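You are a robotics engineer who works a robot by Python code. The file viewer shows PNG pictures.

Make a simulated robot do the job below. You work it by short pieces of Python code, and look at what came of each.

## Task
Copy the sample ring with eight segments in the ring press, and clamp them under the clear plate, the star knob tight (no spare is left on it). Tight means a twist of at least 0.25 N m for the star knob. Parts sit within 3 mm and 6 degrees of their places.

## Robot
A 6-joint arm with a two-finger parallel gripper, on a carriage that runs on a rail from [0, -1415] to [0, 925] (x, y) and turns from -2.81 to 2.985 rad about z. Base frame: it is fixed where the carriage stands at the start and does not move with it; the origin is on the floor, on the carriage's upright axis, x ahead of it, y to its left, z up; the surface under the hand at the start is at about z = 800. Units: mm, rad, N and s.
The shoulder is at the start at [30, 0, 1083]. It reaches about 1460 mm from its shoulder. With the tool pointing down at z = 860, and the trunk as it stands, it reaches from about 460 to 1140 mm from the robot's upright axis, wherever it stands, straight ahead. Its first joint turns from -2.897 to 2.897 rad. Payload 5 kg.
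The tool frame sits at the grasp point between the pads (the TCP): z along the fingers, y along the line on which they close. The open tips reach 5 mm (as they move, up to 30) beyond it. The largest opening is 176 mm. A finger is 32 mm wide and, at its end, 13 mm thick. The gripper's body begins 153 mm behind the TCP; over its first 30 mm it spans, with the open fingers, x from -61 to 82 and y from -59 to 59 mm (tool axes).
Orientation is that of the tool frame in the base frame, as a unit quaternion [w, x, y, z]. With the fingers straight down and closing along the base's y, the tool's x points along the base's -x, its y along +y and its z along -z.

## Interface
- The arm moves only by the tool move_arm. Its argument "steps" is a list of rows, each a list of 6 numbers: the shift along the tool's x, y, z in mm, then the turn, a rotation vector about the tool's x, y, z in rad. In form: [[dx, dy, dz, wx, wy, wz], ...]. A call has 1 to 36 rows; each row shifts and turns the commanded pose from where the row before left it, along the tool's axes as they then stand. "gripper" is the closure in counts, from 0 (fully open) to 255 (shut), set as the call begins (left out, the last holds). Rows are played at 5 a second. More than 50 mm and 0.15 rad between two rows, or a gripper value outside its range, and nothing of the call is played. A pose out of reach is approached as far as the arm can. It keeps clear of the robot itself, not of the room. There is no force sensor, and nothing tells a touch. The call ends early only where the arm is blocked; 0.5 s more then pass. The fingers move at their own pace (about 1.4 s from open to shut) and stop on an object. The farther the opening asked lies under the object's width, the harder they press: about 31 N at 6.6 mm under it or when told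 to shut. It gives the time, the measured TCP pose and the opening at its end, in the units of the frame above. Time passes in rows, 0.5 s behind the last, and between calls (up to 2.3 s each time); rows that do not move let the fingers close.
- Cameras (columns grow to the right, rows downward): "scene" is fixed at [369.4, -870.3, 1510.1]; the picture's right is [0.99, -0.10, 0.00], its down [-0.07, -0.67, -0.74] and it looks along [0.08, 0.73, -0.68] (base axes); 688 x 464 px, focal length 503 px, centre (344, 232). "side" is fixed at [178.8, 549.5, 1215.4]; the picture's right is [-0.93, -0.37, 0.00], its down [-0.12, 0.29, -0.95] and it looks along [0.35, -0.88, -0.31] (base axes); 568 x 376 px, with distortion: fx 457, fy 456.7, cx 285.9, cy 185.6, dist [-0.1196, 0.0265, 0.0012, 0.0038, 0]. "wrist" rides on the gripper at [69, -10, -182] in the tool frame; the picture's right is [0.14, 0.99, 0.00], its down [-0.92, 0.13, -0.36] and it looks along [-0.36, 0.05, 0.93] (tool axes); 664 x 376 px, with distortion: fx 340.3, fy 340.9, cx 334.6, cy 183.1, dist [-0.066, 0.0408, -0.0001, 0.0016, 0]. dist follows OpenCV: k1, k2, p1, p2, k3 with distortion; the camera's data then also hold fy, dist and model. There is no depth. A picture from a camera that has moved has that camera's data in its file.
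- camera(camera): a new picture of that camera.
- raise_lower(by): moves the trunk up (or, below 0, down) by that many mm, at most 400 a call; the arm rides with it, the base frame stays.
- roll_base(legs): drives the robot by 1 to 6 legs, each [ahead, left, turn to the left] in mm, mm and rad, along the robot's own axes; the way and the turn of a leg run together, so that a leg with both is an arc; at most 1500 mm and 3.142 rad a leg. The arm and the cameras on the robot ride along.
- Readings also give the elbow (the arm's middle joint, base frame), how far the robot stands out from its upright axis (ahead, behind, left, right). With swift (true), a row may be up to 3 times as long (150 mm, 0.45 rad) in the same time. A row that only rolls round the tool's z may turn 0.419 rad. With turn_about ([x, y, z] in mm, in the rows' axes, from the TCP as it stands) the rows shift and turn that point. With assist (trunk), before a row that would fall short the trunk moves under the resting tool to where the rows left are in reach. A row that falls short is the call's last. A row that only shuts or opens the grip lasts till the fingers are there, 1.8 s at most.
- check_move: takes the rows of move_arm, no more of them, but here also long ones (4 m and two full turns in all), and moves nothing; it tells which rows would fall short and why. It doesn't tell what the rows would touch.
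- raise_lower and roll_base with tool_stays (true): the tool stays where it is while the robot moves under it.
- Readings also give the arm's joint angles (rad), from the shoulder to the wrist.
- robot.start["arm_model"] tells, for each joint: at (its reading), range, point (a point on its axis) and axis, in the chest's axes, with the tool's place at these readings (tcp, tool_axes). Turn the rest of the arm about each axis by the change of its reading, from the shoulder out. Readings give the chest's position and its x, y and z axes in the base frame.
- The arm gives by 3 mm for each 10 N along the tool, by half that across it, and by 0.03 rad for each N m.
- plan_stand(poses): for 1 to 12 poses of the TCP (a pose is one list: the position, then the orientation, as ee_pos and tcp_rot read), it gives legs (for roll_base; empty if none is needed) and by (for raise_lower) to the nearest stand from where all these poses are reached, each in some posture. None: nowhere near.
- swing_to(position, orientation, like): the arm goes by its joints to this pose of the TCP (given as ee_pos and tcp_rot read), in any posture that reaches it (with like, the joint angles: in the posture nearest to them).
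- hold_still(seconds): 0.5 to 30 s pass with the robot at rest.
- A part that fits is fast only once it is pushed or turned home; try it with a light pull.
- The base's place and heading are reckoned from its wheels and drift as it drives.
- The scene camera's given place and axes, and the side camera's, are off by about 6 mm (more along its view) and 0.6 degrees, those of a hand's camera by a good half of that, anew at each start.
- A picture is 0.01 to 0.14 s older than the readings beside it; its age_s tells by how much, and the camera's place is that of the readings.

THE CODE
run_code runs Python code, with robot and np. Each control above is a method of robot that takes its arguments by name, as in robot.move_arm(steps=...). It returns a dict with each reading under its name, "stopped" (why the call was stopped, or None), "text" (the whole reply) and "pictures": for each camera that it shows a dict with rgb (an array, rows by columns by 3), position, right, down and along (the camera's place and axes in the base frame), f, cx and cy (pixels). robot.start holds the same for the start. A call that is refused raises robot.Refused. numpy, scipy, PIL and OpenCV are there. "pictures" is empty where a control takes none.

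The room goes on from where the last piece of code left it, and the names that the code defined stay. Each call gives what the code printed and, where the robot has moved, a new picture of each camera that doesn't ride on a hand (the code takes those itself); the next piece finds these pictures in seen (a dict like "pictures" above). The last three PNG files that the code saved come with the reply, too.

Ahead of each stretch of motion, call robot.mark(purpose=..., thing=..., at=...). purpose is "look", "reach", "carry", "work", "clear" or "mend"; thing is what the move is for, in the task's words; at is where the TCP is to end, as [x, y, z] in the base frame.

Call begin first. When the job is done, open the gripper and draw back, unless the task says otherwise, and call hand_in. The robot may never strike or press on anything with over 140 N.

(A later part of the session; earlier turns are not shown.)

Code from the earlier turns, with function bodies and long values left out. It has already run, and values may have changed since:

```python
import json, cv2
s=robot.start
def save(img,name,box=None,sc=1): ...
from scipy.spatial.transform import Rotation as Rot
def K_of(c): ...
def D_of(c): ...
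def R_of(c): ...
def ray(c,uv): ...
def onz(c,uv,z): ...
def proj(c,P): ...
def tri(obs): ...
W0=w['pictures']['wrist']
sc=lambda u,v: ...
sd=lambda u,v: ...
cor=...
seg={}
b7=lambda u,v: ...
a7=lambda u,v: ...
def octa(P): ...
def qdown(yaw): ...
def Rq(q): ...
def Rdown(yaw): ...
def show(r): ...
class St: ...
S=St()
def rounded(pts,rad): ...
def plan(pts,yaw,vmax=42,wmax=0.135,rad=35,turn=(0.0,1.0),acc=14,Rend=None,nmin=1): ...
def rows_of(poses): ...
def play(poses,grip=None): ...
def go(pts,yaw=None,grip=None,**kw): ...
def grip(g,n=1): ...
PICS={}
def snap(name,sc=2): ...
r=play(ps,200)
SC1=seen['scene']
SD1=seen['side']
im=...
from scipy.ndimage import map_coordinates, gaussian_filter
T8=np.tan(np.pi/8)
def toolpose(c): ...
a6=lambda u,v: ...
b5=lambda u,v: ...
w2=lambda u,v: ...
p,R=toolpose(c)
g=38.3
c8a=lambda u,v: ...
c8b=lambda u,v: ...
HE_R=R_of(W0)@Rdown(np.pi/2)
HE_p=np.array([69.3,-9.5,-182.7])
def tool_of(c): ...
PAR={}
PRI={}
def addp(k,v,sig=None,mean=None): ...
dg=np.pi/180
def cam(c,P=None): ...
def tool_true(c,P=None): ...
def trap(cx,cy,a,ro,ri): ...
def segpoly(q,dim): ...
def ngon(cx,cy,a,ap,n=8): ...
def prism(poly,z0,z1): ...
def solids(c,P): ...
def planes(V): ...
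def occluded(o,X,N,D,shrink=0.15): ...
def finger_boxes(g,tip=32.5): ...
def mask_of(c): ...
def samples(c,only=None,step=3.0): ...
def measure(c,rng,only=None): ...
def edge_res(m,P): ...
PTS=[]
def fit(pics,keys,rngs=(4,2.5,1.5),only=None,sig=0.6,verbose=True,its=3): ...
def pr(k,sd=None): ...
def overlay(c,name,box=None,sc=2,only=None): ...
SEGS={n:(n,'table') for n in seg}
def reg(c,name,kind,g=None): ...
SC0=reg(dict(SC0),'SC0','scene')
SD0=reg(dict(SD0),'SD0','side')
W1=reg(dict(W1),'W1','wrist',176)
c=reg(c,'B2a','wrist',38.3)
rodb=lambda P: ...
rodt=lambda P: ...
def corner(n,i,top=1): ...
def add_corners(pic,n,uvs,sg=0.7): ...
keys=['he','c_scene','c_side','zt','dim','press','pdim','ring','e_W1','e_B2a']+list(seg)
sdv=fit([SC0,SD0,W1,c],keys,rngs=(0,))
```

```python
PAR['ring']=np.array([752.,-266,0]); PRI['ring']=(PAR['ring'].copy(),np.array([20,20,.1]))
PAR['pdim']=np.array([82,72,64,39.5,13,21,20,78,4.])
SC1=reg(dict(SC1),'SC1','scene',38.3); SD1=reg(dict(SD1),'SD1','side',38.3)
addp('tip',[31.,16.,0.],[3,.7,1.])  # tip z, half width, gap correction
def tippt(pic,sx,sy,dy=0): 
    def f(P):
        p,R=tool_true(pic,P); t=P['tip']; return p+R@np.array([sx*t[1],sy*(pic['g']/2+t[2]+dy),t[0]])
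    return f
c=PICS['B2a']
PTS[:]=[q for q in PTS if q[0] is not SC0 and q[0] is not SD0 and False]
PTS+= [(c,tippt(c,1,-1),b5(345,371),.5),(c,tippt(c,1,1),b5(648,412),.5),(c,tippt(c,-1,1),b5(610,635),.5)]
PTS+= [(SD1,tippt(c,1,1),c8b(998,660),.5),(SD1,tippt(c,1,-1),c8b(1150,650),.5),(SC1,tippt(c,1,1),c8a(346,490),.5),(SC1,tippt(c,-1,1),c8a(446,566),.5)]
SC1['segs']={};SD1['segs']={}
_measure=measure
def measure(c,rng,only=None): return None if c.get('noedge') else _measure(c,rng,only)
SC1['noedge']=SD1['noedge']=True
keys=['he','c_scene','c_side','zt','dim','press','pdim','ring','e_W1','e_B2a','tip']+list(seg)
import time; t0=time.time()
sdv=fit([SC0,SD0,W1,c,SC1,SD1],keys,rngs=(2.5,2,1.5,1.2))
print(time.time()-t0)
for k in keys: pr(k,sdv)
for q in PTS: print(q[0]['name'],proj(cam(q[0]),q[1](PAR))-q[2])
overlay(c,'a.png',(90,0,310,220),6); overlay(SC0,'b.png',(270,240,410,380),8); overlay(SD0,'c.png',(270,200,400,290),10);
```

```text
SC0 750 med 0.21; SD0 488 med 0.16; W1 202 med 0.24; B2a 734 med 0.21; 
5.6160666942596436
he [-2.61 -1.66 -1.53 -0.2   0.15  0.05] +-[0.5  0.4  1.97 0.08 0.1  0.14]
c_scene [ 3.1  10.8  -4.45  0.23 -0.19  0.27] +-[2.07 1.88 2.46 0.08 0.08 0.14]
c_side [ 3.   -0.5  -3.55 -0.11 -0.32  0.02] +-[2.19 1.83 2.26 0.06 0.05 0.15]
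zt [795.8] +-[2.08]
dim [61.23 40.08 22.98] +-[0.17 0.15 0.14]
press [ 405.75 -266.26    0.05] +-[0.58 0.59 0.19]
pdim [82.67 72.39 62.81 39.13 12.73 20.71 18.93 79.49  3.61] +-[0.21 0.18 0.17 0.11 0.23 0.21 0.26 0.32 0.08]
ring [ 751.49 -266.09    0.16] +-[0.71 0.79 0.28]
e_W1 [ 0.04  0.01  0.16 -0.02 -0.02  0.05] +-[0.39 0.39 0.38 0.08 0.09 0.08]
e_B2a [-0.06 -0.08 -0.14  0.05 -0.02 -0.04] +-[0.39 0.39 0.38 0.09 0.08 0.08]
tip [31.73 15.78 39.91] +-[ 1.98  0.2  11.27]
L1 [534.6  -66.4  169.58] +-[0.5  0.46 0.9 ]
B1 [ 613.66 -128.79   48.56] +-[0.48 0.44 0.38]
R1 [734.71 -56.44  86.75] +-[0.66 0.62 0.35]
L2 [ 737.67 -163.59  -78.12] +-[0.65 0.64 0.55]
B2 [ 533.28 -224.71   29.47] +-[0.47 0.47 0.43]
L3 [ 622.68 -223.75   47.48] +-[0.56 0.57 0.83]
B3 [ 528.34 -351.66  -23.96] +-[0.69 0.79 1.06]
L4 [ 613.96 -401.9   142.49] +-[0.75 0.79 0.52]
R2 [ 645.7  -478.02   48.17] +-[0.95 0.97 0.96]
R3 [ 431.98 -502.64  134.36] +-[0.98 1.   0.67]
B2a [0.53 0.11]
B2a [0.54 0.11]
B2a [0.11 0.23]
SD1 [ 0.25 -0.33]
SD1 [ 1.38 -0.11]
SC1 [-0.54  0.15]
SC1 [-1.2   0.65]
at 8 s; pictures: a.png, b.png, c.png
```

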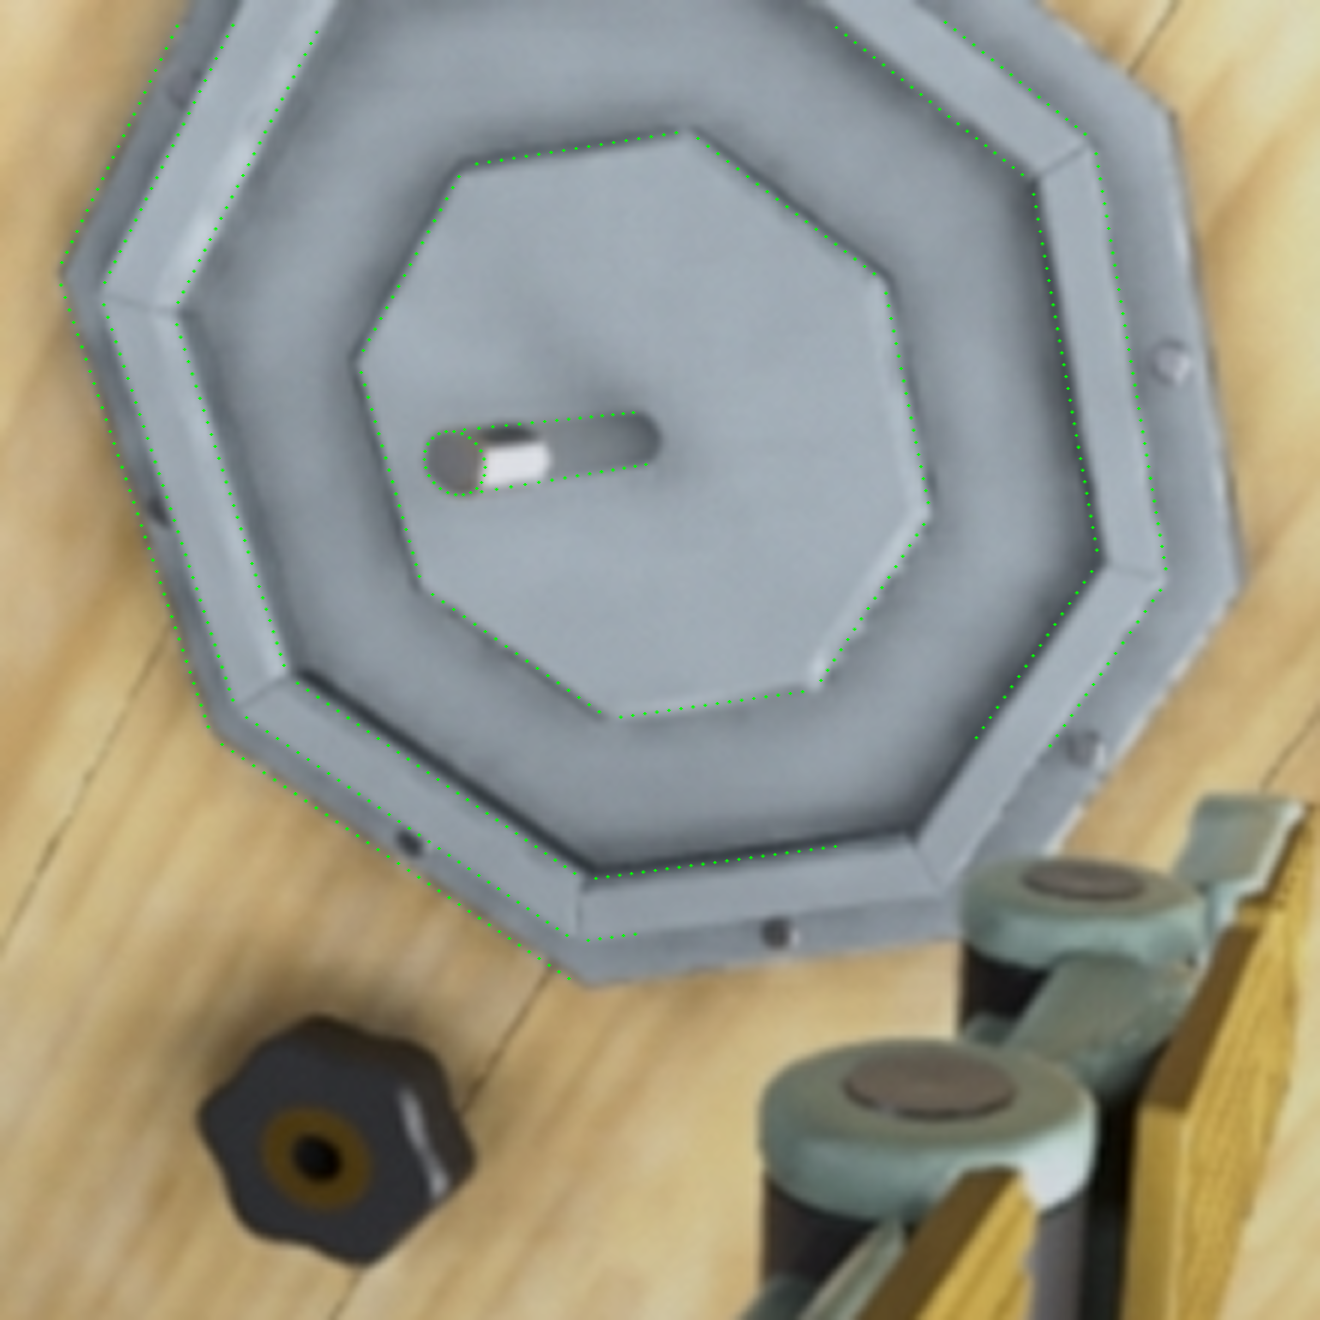

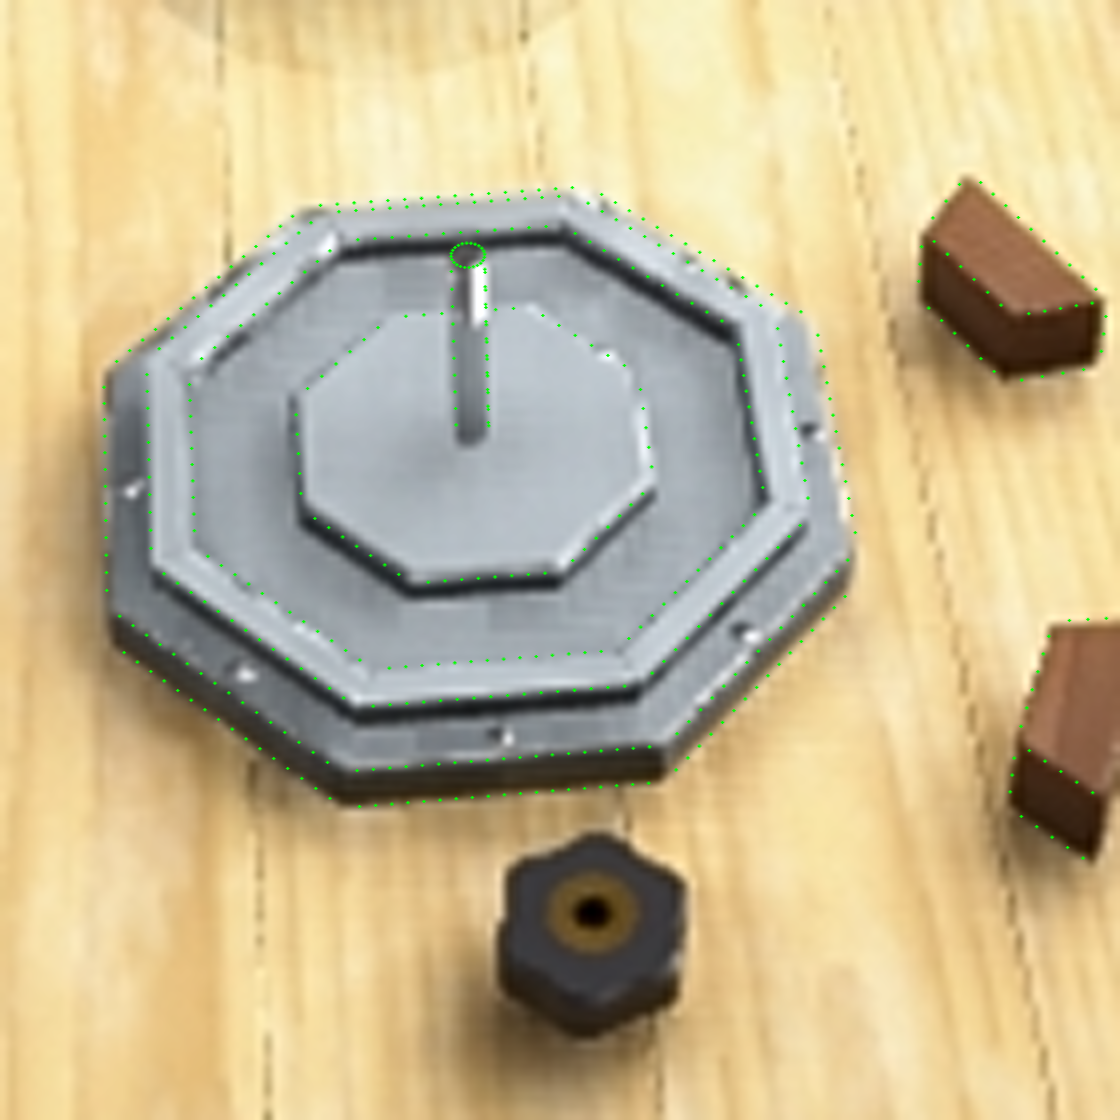

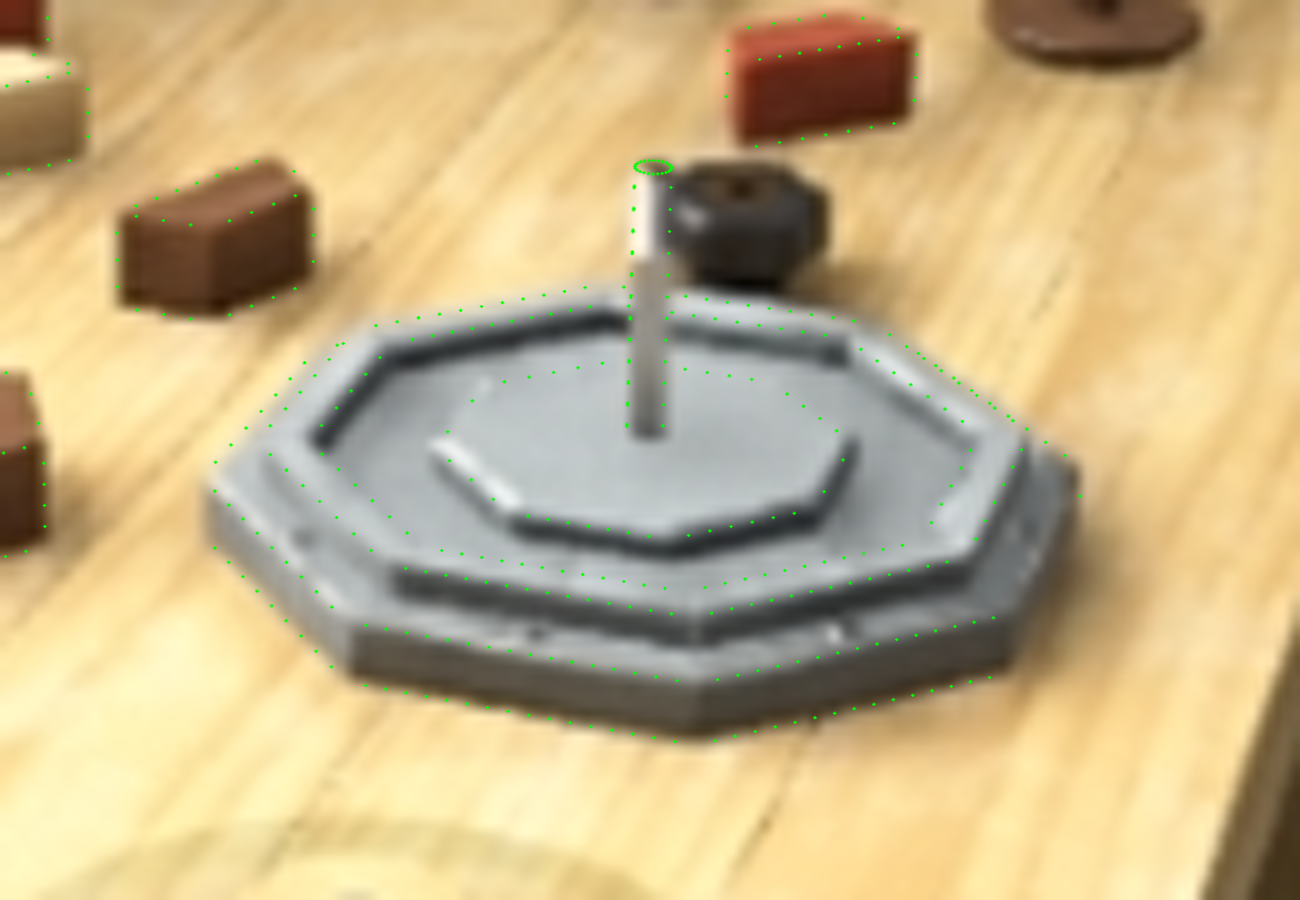

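```python
def tp(c):
    p,R=tool_of(c); return p,np.degrees(np.arctan2(R[1,1],R[0,1])),np.degrees(R[:2,2])
print(tp(c))
c2=robot.camera(camera='wrist'); print(c2['text']); c2=c2['pictures']['wrist']; print(tp(c2),c2['age_s'],c['age_s'])
a=cv2.cvtColor(c['rgb'],cv2.COLOR_RGB2GRAY).astype(np.float32); b=cv2.cvtColor(c2['rgb'],cv2.COLOR_RGB2GRAY).astype(np.float32)
print(cv2.phaseCorrelate(a[:130,100:560],b[:130,100:560]),np.abs(a-b).mean())
print(tp(W1))
print(r['text'])
print(robot.check_move(steps=[[0,0,0,0,0,0]]))
```

```text
(array([ 533.7 , -234.14,  938.48]), np.float64(30.032406539573632), array([-0.16,  0.31]))
taken
(array([ 533.7 , -234.14,  938.48]), np.float64(30.032406539573632), array([-0.16,  0.31])) 0.032 0.032
((0.007813405594475853, 0.5118324876872151), 1.0053036924056065) 3.337822
(array([ 612.71,  109.96, 1104.36]), np.float64(90.17720261238551), array([0.04, 0.02]))
time: 8.3
ee_pos: [531.9, -233.2, 938.6]
tcp_rot: [-0.004, 0.5, 0.866, 0.002]
grip_width: 38.3
joint angles: [0.759, 0.538, 0.0, 1.951, 0.003, 0.66, 0.288]
elbow: [300.3, -13.9, 1619.7]
joints allow a turn about the tool's z of: [2.618, -3.316]
trunk travel left (down, up): [-50.0, 300.0]
robot x, y, heading: [-1.3, 236.7, 0.005]
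stands out: [604.0, 247.0, 916.0, 1885.0]
chest position: [-0.2, 240.2, 1083.5]
chest axes: [[1.0, 0.0038, 0.0001], [-0.0038, 1.0, -0.0001], [-0.0001, 0.0001, 1.0]]
{'stopped': None, 'text': 'every row is in reach', 'every row is in reach': '', 'pictures': {}}
at 8 s; pictures: scene, side
```

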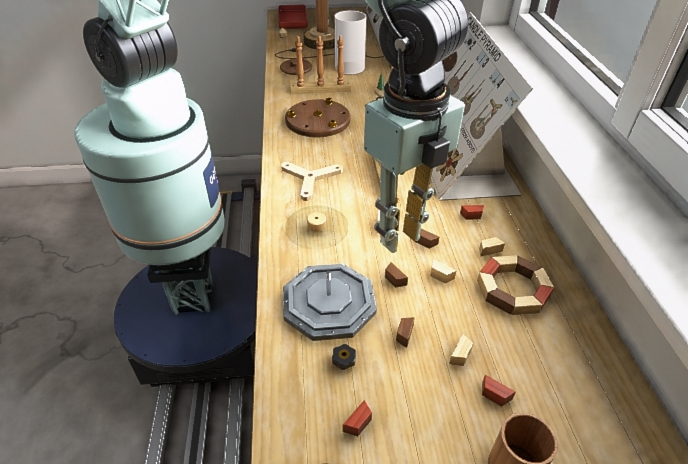

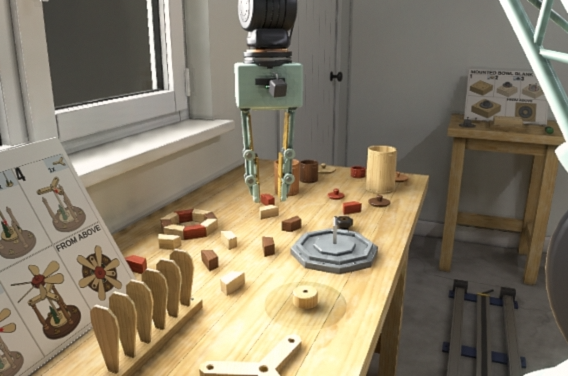

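```python
def look(name,sc=2,segs=None):
    c=snap(name,0); reg(c,name,'wrist',S.r['grip_width'])
    if segs is not None: c['segs']=segs
    p,y,t=tp(c); print(name,'cam-derived',p,'%.2f'%y,t,'d',p-S.p,'dyaw %.2f'%((y-np.degrees(S.yaw)+180)%360-180))
    return c
robot.mark(purpose='reach',thing='brown segment',at=[533,-225,840])
r=go([(532.3,-225.5,900),(532.3,-225.5,866)],29.8,grip=207,vmax=25)
c=look('B2b')
WP=[W1,PICS['B2a'],c]
PRI['e_B2b']=(np.zeros(6),np.array([.6,.6,.6,.12*dg,.12*dg,.12*dg]))
fit([c],['e_B2b'],rngs=(4,2)); pr('e_B2b')
overlay(c,'a.png'); save(c['rgb'],'b.png',(250,100,430,280),6)
```

```text
cmd [ 532.3 -225.5  866. ] 29.80 rows 5 | t 9.7 pos [531.4, -223.1, 863.8] yaw 29.59 tilt [-0.02 -0.26] grip 33.3 j [0.749, 0.62, 0.0, 2.012, -0.002, 0.508, 0.311] stopped None
B2b cam-derived [ 531.47 -224.89  863.06] 29.57 [ 0.1  -0.19] d [-0.83  0.61 -2.94] dyaw -0.23
B2b 904 med 0.42; 
e_B2b [ 1.25  0.27 -0.24  0.06  0.07 -0.06]
at 10 s; pictures: scene, side, a.png, b.png
```

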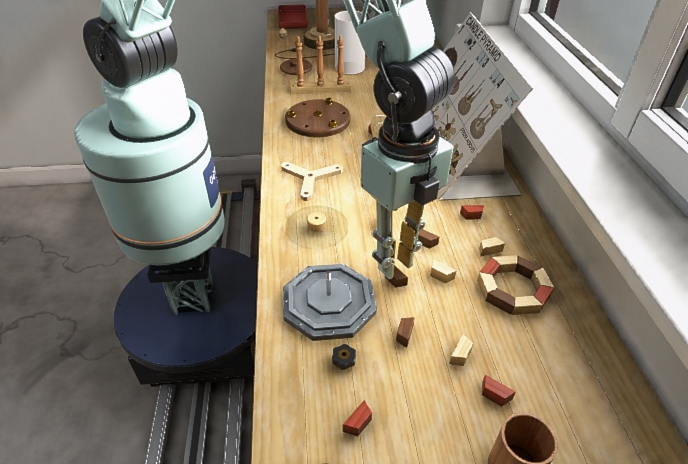

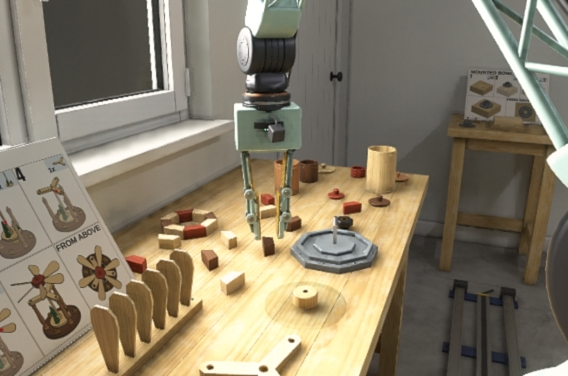

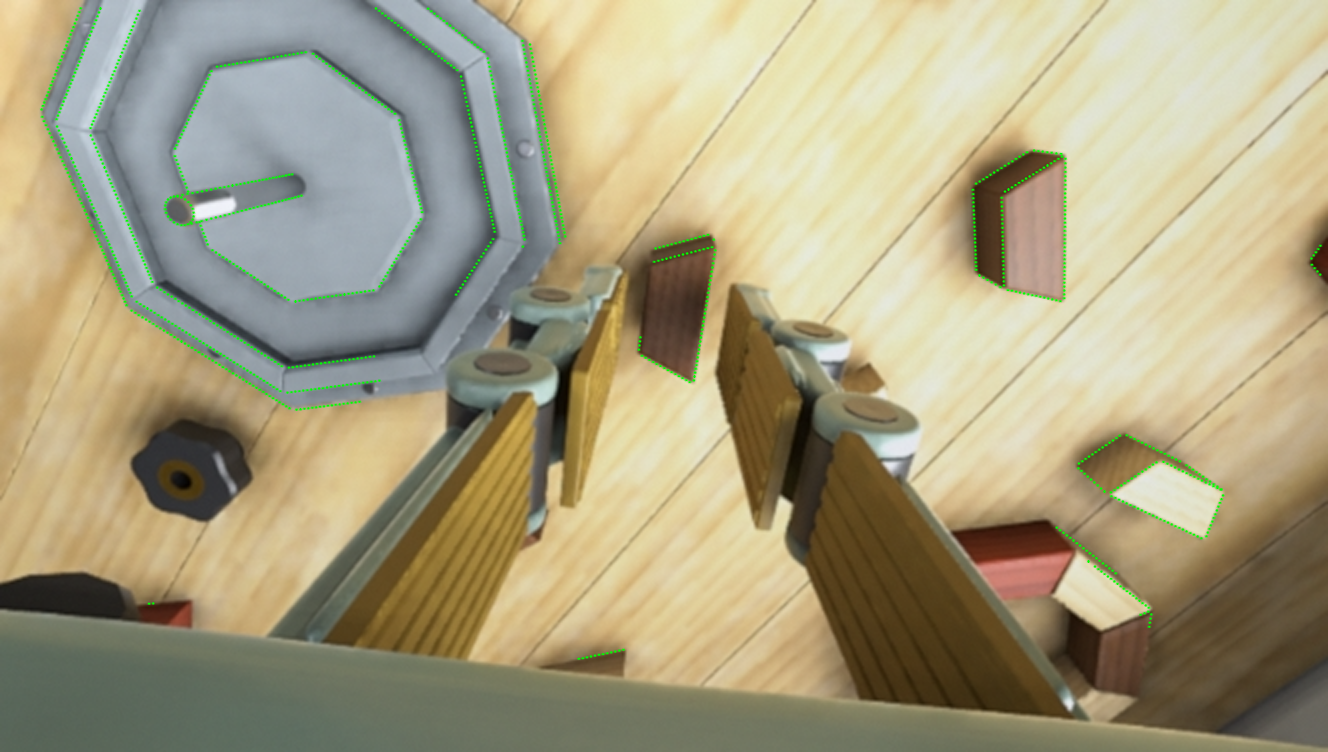

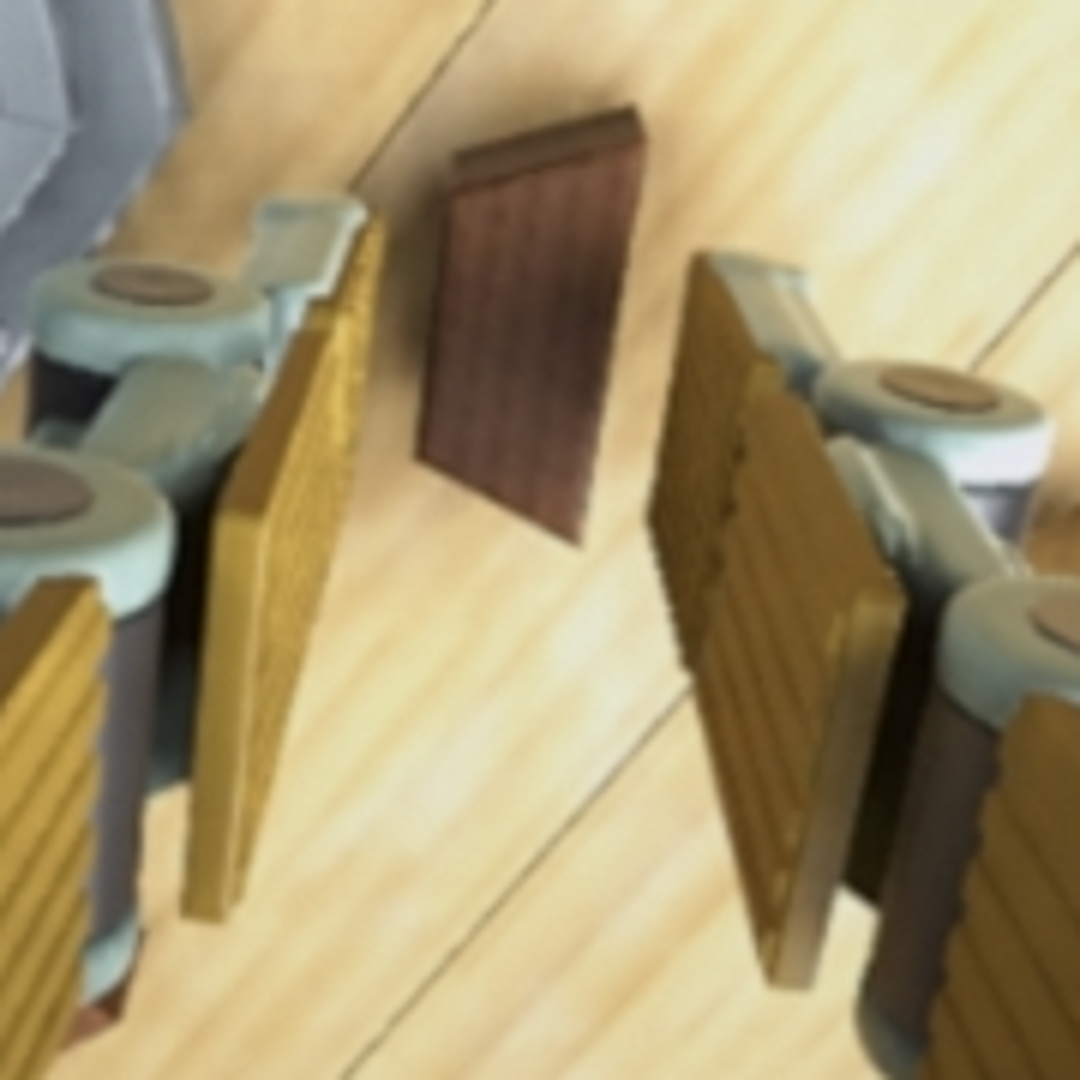

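```python
def setprior(c):
    """blend the two pose readings into the picture's prior"""
    m=np.zeros(6)
    if 'r' in c:
        p,R=tool_of(c); m[:3]=0.5*(np.array(c['r']['ee_pos'])-p); m[3:]=0.45*Rot.from_matrix(Rq(c['r']['tcp_rot'])@R.T).as_rotvec()
    PRI['e_'+c['name']]=(m,np.array([.6,.6,.6,.1*dg,.1*dg,.1*dg]))
for x in WP: setprior(x)
def look(name,segs=None):
    c=snap(name,0); reg(c,name,'wrist',S.r['grip_width']); setprior(c); PAR['e_'+name]=PRI['e_'+name][0].copy()
    if segs is not None: c['segs']=segs
    return c
def ypr(R): return np.degrees(np.arctan2(R[1,1],R[0,1])),np.degrees(R[:2,2])
def status(c):
    p,R=tool_true(c); y,t=ypr(R); yc,tc=ypr(c['cmd'][1])
    print(c['name'],'true',p,'yaw %.2f'%y,'tilt',t,'| minus cmd',p-c['cmd'][0],'%.2f'%((y-yc+180)%360-180),t-tc)
c=PICS['B2b']
b6=lambda u,v:np.array([250+(u+.5)/6-.5,100+(v+.5)/6-.5])
PTS+= [(c,tippt(c,1,-1),b6(386,211),.5),(c,tippt(c,1,1),b6(695,254),.5),(c,tippt(c,-1,1),b6(646,518),.5)]
def fullfit(rngs=(2,1.3),extra=[]):
    pics=[SC0,SD0,SC1,SD1]+WP
    ks=['he','c_scene','c_side','zt','dim','press','pdim','ring','tip']+['e_'+x['name'] for x in WP]
    for x in pics:
        for k,_ in x['segs'].values():
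            if k not in ks: ks.append(k)
    return fit(pics,ks+extra,rngs=rngs)
sdv=fullfit()
for k in ['he','zt','dim','press','pdim','B2','L4']: pr(k,sdv)
print(PAR['tip'])
for x in WP[1:]: status(x)
```

```text
SC0 748 med 0.22; SD0 489 med 0.18; W1 200 med 0.25; B2a 724 med 0.17; B2b 875 med 0.19; 
he [-2.88 -1.78 -1.33 -0.25  0.2   0.13] +-[0.39 0.34 1.97 0.07 0.08 0.14]
zt [795.9] +-[2.07]
dim [61.04 39.86 23.07] +-[0.16 0.13 0.12]
press [ 404.66 -265.76   -0.06] +-[0.58 0.6  0.15]
pdim [82.25 72.25 61.9  39.3  12.86 20.88 18.64 79.11  3.64] +-[0.2  0.18 0.16 0.1  0.2  0.18 0.2  0.26 0.05]
B2 [ 532.27 -224.23   29.3 ] +-[0.46 0.45 0.29]
L4 [ 612.72 -401.28  142.16] +-[0.75 0.76 0.49]
[31.66 15.67  0.41]
B2a true [ 532.68 -233.76  938.51] yaw 29.99 tilt [-0.16  0.34] | minus cmd [ 0.68  1.24 -1.49] -0.41 [-0.16  0.34]
B2b true [ 531.64 -224.07  863.09] yaw 29.55 tilt [ 0.04 -0.16] | minus cmd [-0.66  1.43 -2.91] -0.25 [ 0.04 -0.16]
at 10 s; pictures: none, as the robot has not moved
```

```python
def hand_boxes(g,held=False):
    B=[]
    for sg in(-1,1):
        for x,y0,y1,z0,z1 in[(16,0,13,0,32),(12,0,22,-5,18),(16,0,24,-60,0),(22,6,30,-26,-1),(22,8,32,-77,-51),(16,4,34,-153,-60)]:
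            B.append((np.array([-x,min(sg*(g/2+y0),sg*(g/2+y1)),z0]),np.array([x,max(sg*(g/2+y0),sg*(g/2+y1)),z1])))
    B.append((np.array([-61,-59,-260]),np.array([82,59,-153])))
    if held: B.append((np.array([-25.5,-10.6,20]),np.array([25.5,10.6,43.5])))
    return B
ON={n:('table',n) for n in seg}
def obstacles(skip=()):
    zt=PAR['zt'][0]; q=PAR['press']; e=PAR['pdim']; O={}
    def outline(poly,z):
        return np.concatenate([np.c_[np.linspace(poly[i],poly[(i+1)%len(poly)],16),np.full(16,z)] for i in range(len(poly))])
    O['rod']=np.concatenate([np.c_[ngon(q[0],q[1],0,4,12),np.full(12,z)] for z in np.arange(zt+20,zt+80,4.9)])
    O['rim']=np.r_[outline(ngon(*q,e[1]),zt+e[5]),outline(ngon(*q,e[2]),zt+e[5])]
    O['ring']=np.r_[outline(ngon(*PAR['ring'],61),zt+23),outline(ngon(*PAR['ring'],40),zt+23)]
    for n,(key,wh) in SEGS.items():
        if wh!='hand': O[n]=outline(segpoly(PAR[key],PAR['dim']),zt+23+(e[4] if wh=='press' else 0))
    O['knob']=np.r_[outline(ngon(419,-395,0,21),zt+25),outline(ngon(419,-395,0,10),zt+25)]
    O['hub']=outline(ngon(395,-59,0,21),zt+26)
    O['cup']=np.concatenate([outline(ngon(*CUP[:2],0,42),z) for z in np.linspace(zt,CUP[2]+4,6)])
    return {k:v for k,v in O.items() if k not in skip}
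def clearance(poses,g,held,skip=(),bias=np.array([0,1.,-2.5])):
    O=obstacles(skip); B=hand_boxes(g,held); out={}
    seq=[(S.p,S.R,S.yaw)]+poses
    for a,b in zip(seq,seq[1:]):
        for t in np.linspace(0,1,6)[1:]:
            p=a[0]*(1-t)+b[0]*t+bias; R=Rdown(a[2]*(1-t)+b[2]*t)
            for n,X in O.items():
                Y=(X-p)@R; d=min(np.linalg.norm(np.maximum(np.maximum(lo-Y,Y-hi),0),axis=1).min() for lo,hi in B)
                out[n]=min(out.get(n,1e9),d)
    return {k:round(float(v),1) for k,v in out.items() if v<15}
CUP,e_=tri([(cam(SC0),sc(1080,1035)),(cam(SD0),sd(748,88))]); print('cup',CUP,e_)
def slot(k,rad=50.9):
    q=PAR['press']; a=q[2]+np.radians(k); return np.array([q[0]+rad*np.cos(a),q[1]+rad*np.sin(a),a])
r=go([(532.9,-225.6,842.4)],29.55,vmax=12)
r=grip(238)
c=look('B2c')
robot.mark(purpose='carry',thing='brown segment',at=[441,-230,853])
q=slot(45); tgt=np.r_[q[:2]+[0,-1.2],842.4+28]
ps=plan([(532.9,-225.6,885),(tgt[0],tgt[1],885),tgt],45.2,rad=25,turn=(0.15,0.85),vmax=35)
print(clearance(ps,21,True,skip=['B2']))
save(c['rgb'],'a.png',(250,100,430,280),6)
```

```text
cup [ 635.73 -587.27  884.46] [array([-0.3,  0.2]), array([-0.1, -0.1])]
cmd [ 532.9 -225.6  842.4] 29.55 rows 3 | t 10.7 pos [533.3, -224.5, 841.0] yaw 29.59 tilt [-0.02 -0.26] grip 33.3 j [0.747, 0.651, 0.0, 2.018, -0.002, 0.473, 0.312] stopped None
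cmd [ 532.9 -225.6  842.4] 29.55 rows 1 | t 11.4 pos [533.8, -223.3, 840.5] yaw 29.59 tilt [-0.02 -0.26] grip 21.5 j [0.747, 0.651, 0.0, 2.018, -0.002, 0.469, 0.312] stopped None
{'rod': 6.1, 'rim': 7.6}
at 11 s; pictures: scene, side, a.png
```

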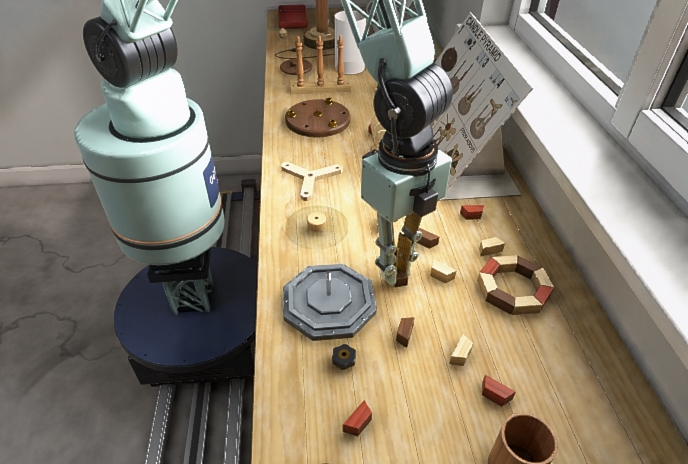

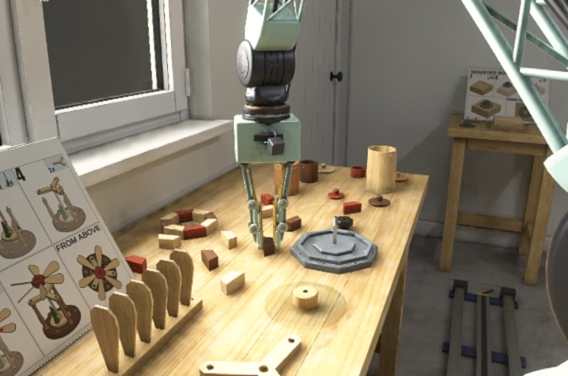

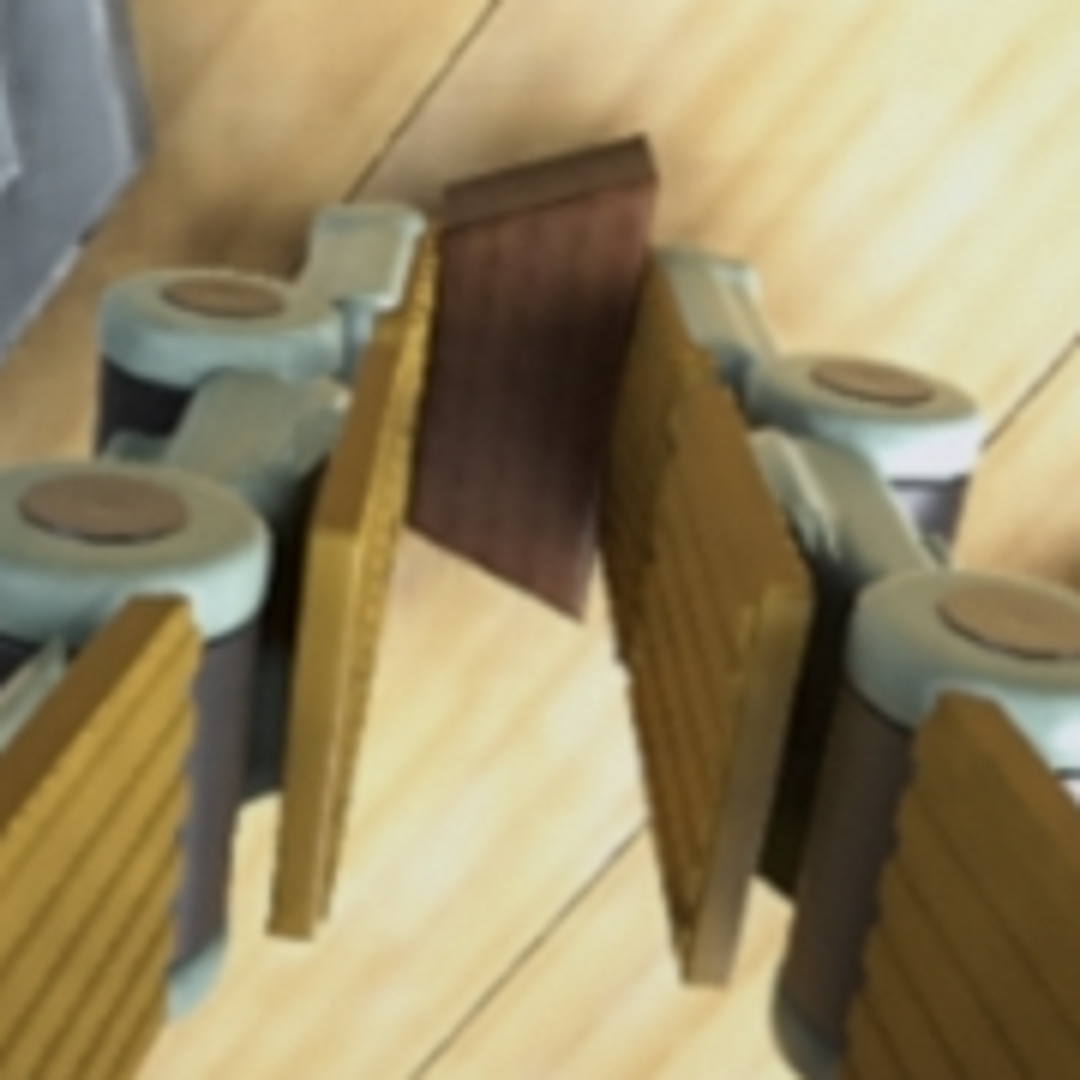

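```python
FL={1:np.array([[0,1,0],[1,0,0],[0,0,-1.]]),-1:np.array([[0,-1,0],[-1,0,0],[0,0,-1.]])}
def hold(n,sg):
    SEGS[n]=('h_'+n,'hand'); S.flip=FL[sg]; S.held=n
    addp('h_'+n,[0,0,20.6,0,0,0],[2,.5,2,1*dg,1.5*dg,.7*dg])
def inhand(c,n):
    p,R=tool_true(c); h=PAR['h_'+n]; Q=R@Rot.from_rotvec(h[3:]).as_matrix()@c['flip']; top=p+R@h[:3]
    return top-Q[:,2]*PAR['dim'][2],Q   # middle of the bottom face, axes
def report(c,n,k):
    b,Q=inhand(c,n); q=PAR['press']; a=q[2]+np.radians(k); u=np.array([np.cos(a),np.sin(a)]); t=np.array([-u[1],u[0]]); d=b[:2]-q[:2]
    print(n,'radial %.2f tang %.2f ang %.2f above floor %.2f'%(d@u,d@t,(np.degrees(np.arctan2(Q[1,0],Q[0,0])-a)+180)%360-180,b[2]-PAR['zt'][0]-PAR['pdim'][4]),'lean r,t',np.degrees([Q[:2,2]@u,Q[:2,2]@t]))
r=play(ps)
hold('B2',1); cg=PICS['B2c']; cg['segs']=dict(SEGS); cg['flip']=S.flip
c=look('B2d'); c['flip']=S.flip
for x in (cg,c): fit([x],['e_'+x['name'],'h_B2'],rngs=(4,2.5,1.5))
WP+=[cg,c]
sdv=fullfit()
for k in ['he','zt','dim','press','pdim','h_B2']: pr(k,sdv)
for x in WP[1:]: status(x)
print('bottom at grasp',inhand(cg,'B2')[0]); report(c,'B2',45)
overlay(c,'a.png',(130,20,450,300),4); save(c['rgb'],'b.png')
```

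```text
cmd [ 440.69 -231.    870.4 ] 45.20 rows 7 | t 13.2 pos [441.1, -229.1, 867.7] yaw 44.97 tilt [0.03 0.36] grip 21.5 j [0.857, 0.564, 0.0, 2.142, 0.01, 0.442, -0.075] stopped None
B2c 927 med 0.25; 
B2d 742 med 0.27; 
SC0 745 med 0.23; SD0 490 med 0.19; W1 201 med 0.26; B2a 725 med 0.18; B2b 874 med 0.17; B2c 914 med 0.21; B2d 721 med 0.21; 
he [-2.79 -1.75 -1.54 -0.25  0.14  0.12] +-[0.32 0.28 1.47 0.05 0.06 0.12]
zt [796.73] +-[1.51]
dim [60.65 39.58 23.2 ] +-[0.13 0.11 0.1 ]
press [ 405.34 -265.47   -0.04] +-[0.43 0.44 0.13]
pdim [82.05 72.08 61.7  39.27 12.86 20.92 18.75 78.98  3.67] +-[0.17 0.15 0.13 0.08 0.16 0.15 0.16 0.22 0.03]
h_B2 [-0.28  0.1  21.04  0.02  1.59  0.14] +-[0.32 0.18 1.46 0.78 0.55 0.34]
B2a true [ 533.04 -233.42  938.51] yaw 30.02 tilt [-0.15  0.37] | minus cmd [ 1.04  1.58 -1.49] -0.38 [-0.15  0.37]
B2b true [ 532.04 -223.84  863.23] yaw 29.58 tilt [ 0.04 -0.12] | minus cmd [-0.26  1.66 -2.77] -0.22 [ 0.04 -0.12]
B2c true [ 533.31 -224.1   840.11] yaw 29.58 tilt [ 0.02 -0.13] | minus cmd [ 0.41  1.5  -2.29] 0.03 [ 0.02 -0.13]
B2d true [ 441.25 -229.17  867.44] yaw 44.86 tilt [0.07 0.27] | minus cmd [ 0.56  1.84 -2.96] -0.34 [0.07 0.27]
bottom at grasp [ 533.23 -223.84  795.87]
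B2 radial 51.34 tang 0.79 ang -0.24 above floor 13.62 lean r,t [-0.22 -1.73]
at 13 s; pictures: scene, side, a.png, b.png
```

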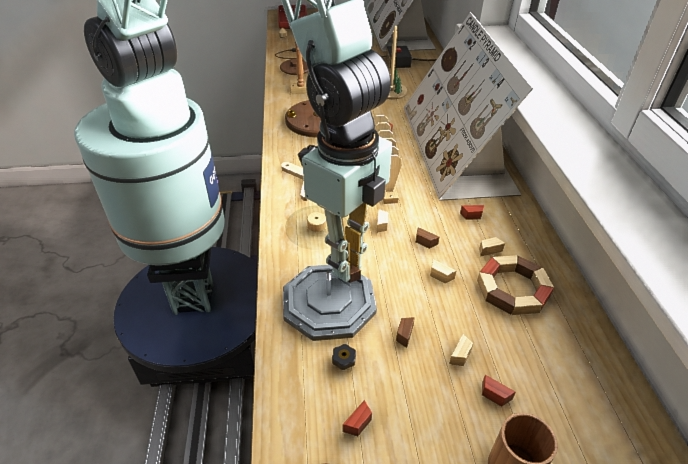

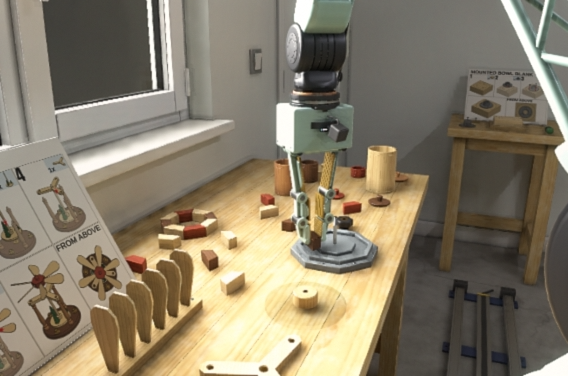

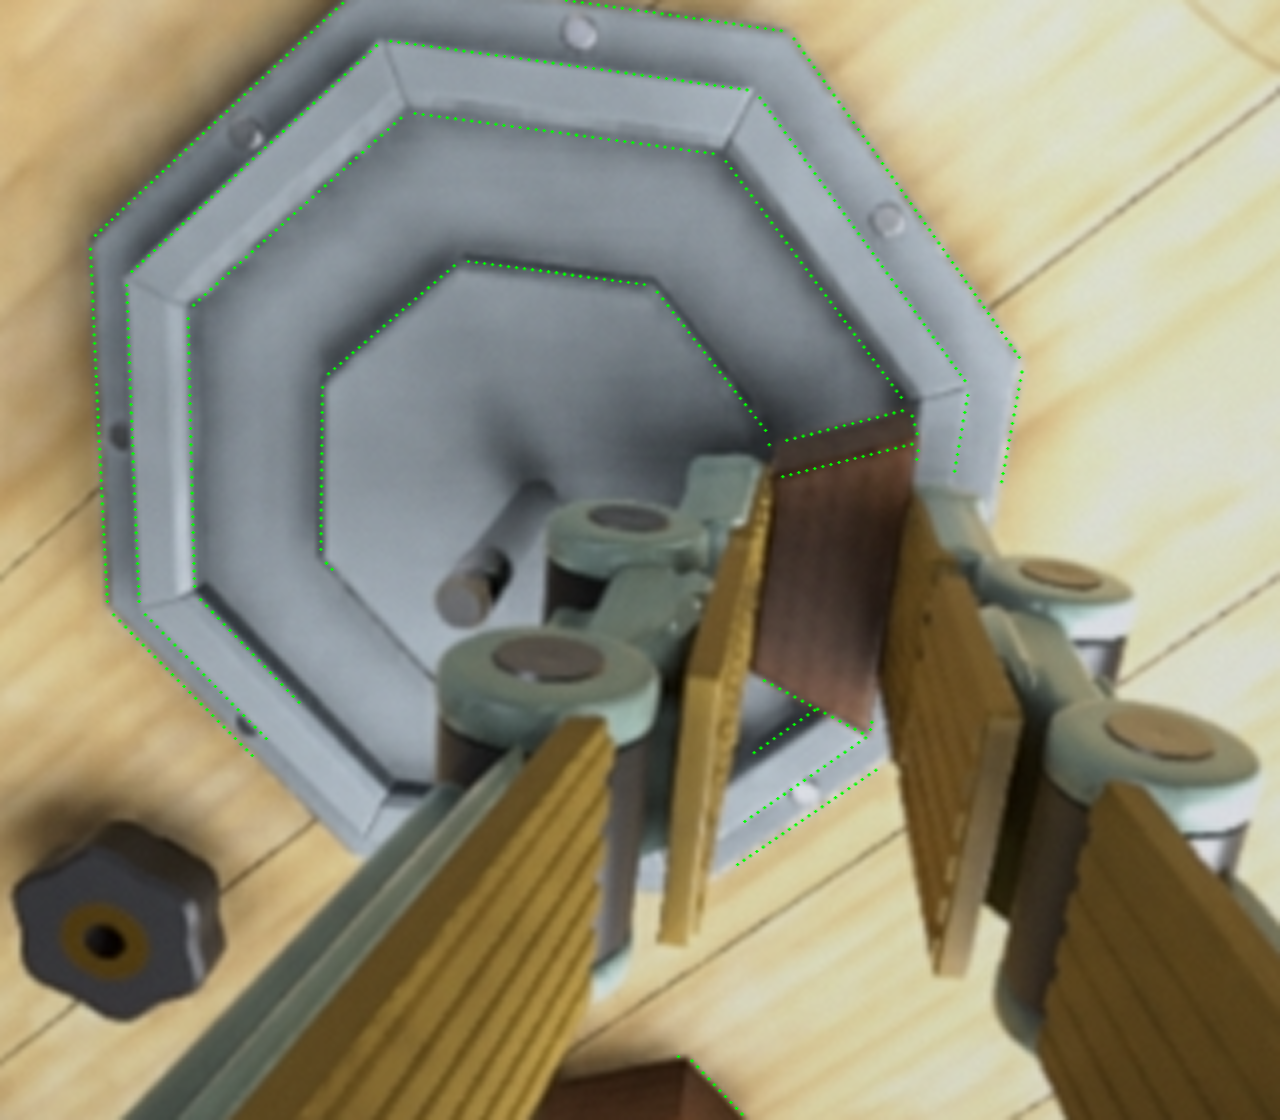

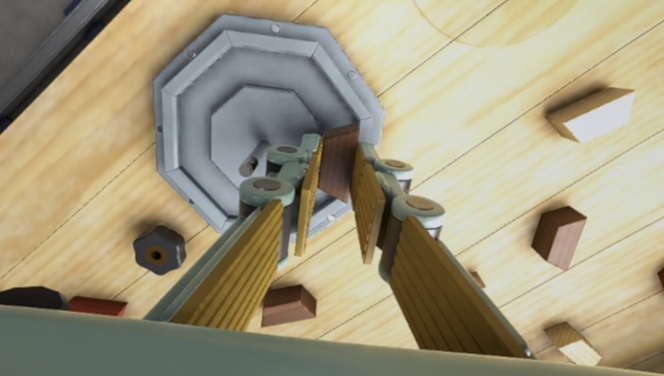

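```python
addp('rdim',PAR['dim'].copy(),3)
_solids=solids
def solids(c,P):
    o=_solids(c,P); g=P['ring']; d=P['rdim']; zt=P['zt'][0]
    for k in range(8): o['ring%d'%k]=(prism(trap(g[0],g[1],g[2]+k*np.pi/4,d[0],d[1]),zt,zt+d[2]),'ring')
    return o
HS=np.array([2,.5,2,.3*dg,.25*dg,.5*dg])
def hold(n,sg):
    SEGS[n]=('h_'+n,'hand'); S.flip=FL[sg]; S.held=n
    addp('h_'+n,[0,0,20.6,0,0,0],HS)
PRI['h_B2']=(PRI['h_B2'][0],HS)
sdv=fullfit(extra=['rdim'])
for k in ['he','zt','dim','press','pdim','h_B2']: pr(k,sdv)
print(PAR['rdim'],PAR['tip'])
print('bottom at grasp',inhand(cg,'B2')[0]); report(c,'B2',45)
def stretch(a,lo=1,hi=99):
    a=a.astype(float); l,h=np.percentile(a,[lo,hi]); return np.clip((a-l)/(h-l)*255,0,255).astype(np.uint8)
save(stretch(c['rgb'][20:150,190:390]),'a.png',sc=7)
overlay(cg,'b.png',(300,110,380,220),10)
save(stretch(c['rgb'][70:160,530:650]),'c.png',sc=10)
```

```text
SC0 745 med 0.17; SD0 490 med 0.19; W1 201 med 0.26; B2a 728 med 0.19; B2b 873 med 0.17; B2c 922 med 0.21; B2d 725 med 0.21; 
he [-2.61 -1.69 -0.81 -0.23  0.12  0.11] +-[0.33 0.28 1.46 0.05 0.06 0.12]
zt [795.8] +-[1.5]
dim [60.28 39.23 23.38] +-[0.14 0.11 0.1 ]
press [ 405.25 -265.54   -0.04] +-[0.43 0.44 0.13]
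pdim [82.14 72.17 61.76 39.32 12.89 20.94 18.77 79.01  3.68] +-[0.17 0.15 0.13 0.08 0.16 0.15 0.16 0.22 0.03]
h_B2 [ 0.64 -0.07 20.12  0.04  0.1   0.2 ] +-[0.31 0.18 1.46 0.29 0.23 0.3 ]
[61.58 40.47 23.09] [31.93 15.67  0.4 ]
bottom at grasp [ 532.95 -223.67  796.58]
B2 radial 51.23 tang 1.11 ang -0.31 above floor 15.31 lean r,t [-0.19 -0.25]
at 13 s; pictures: a.png, b.png, c.png
```

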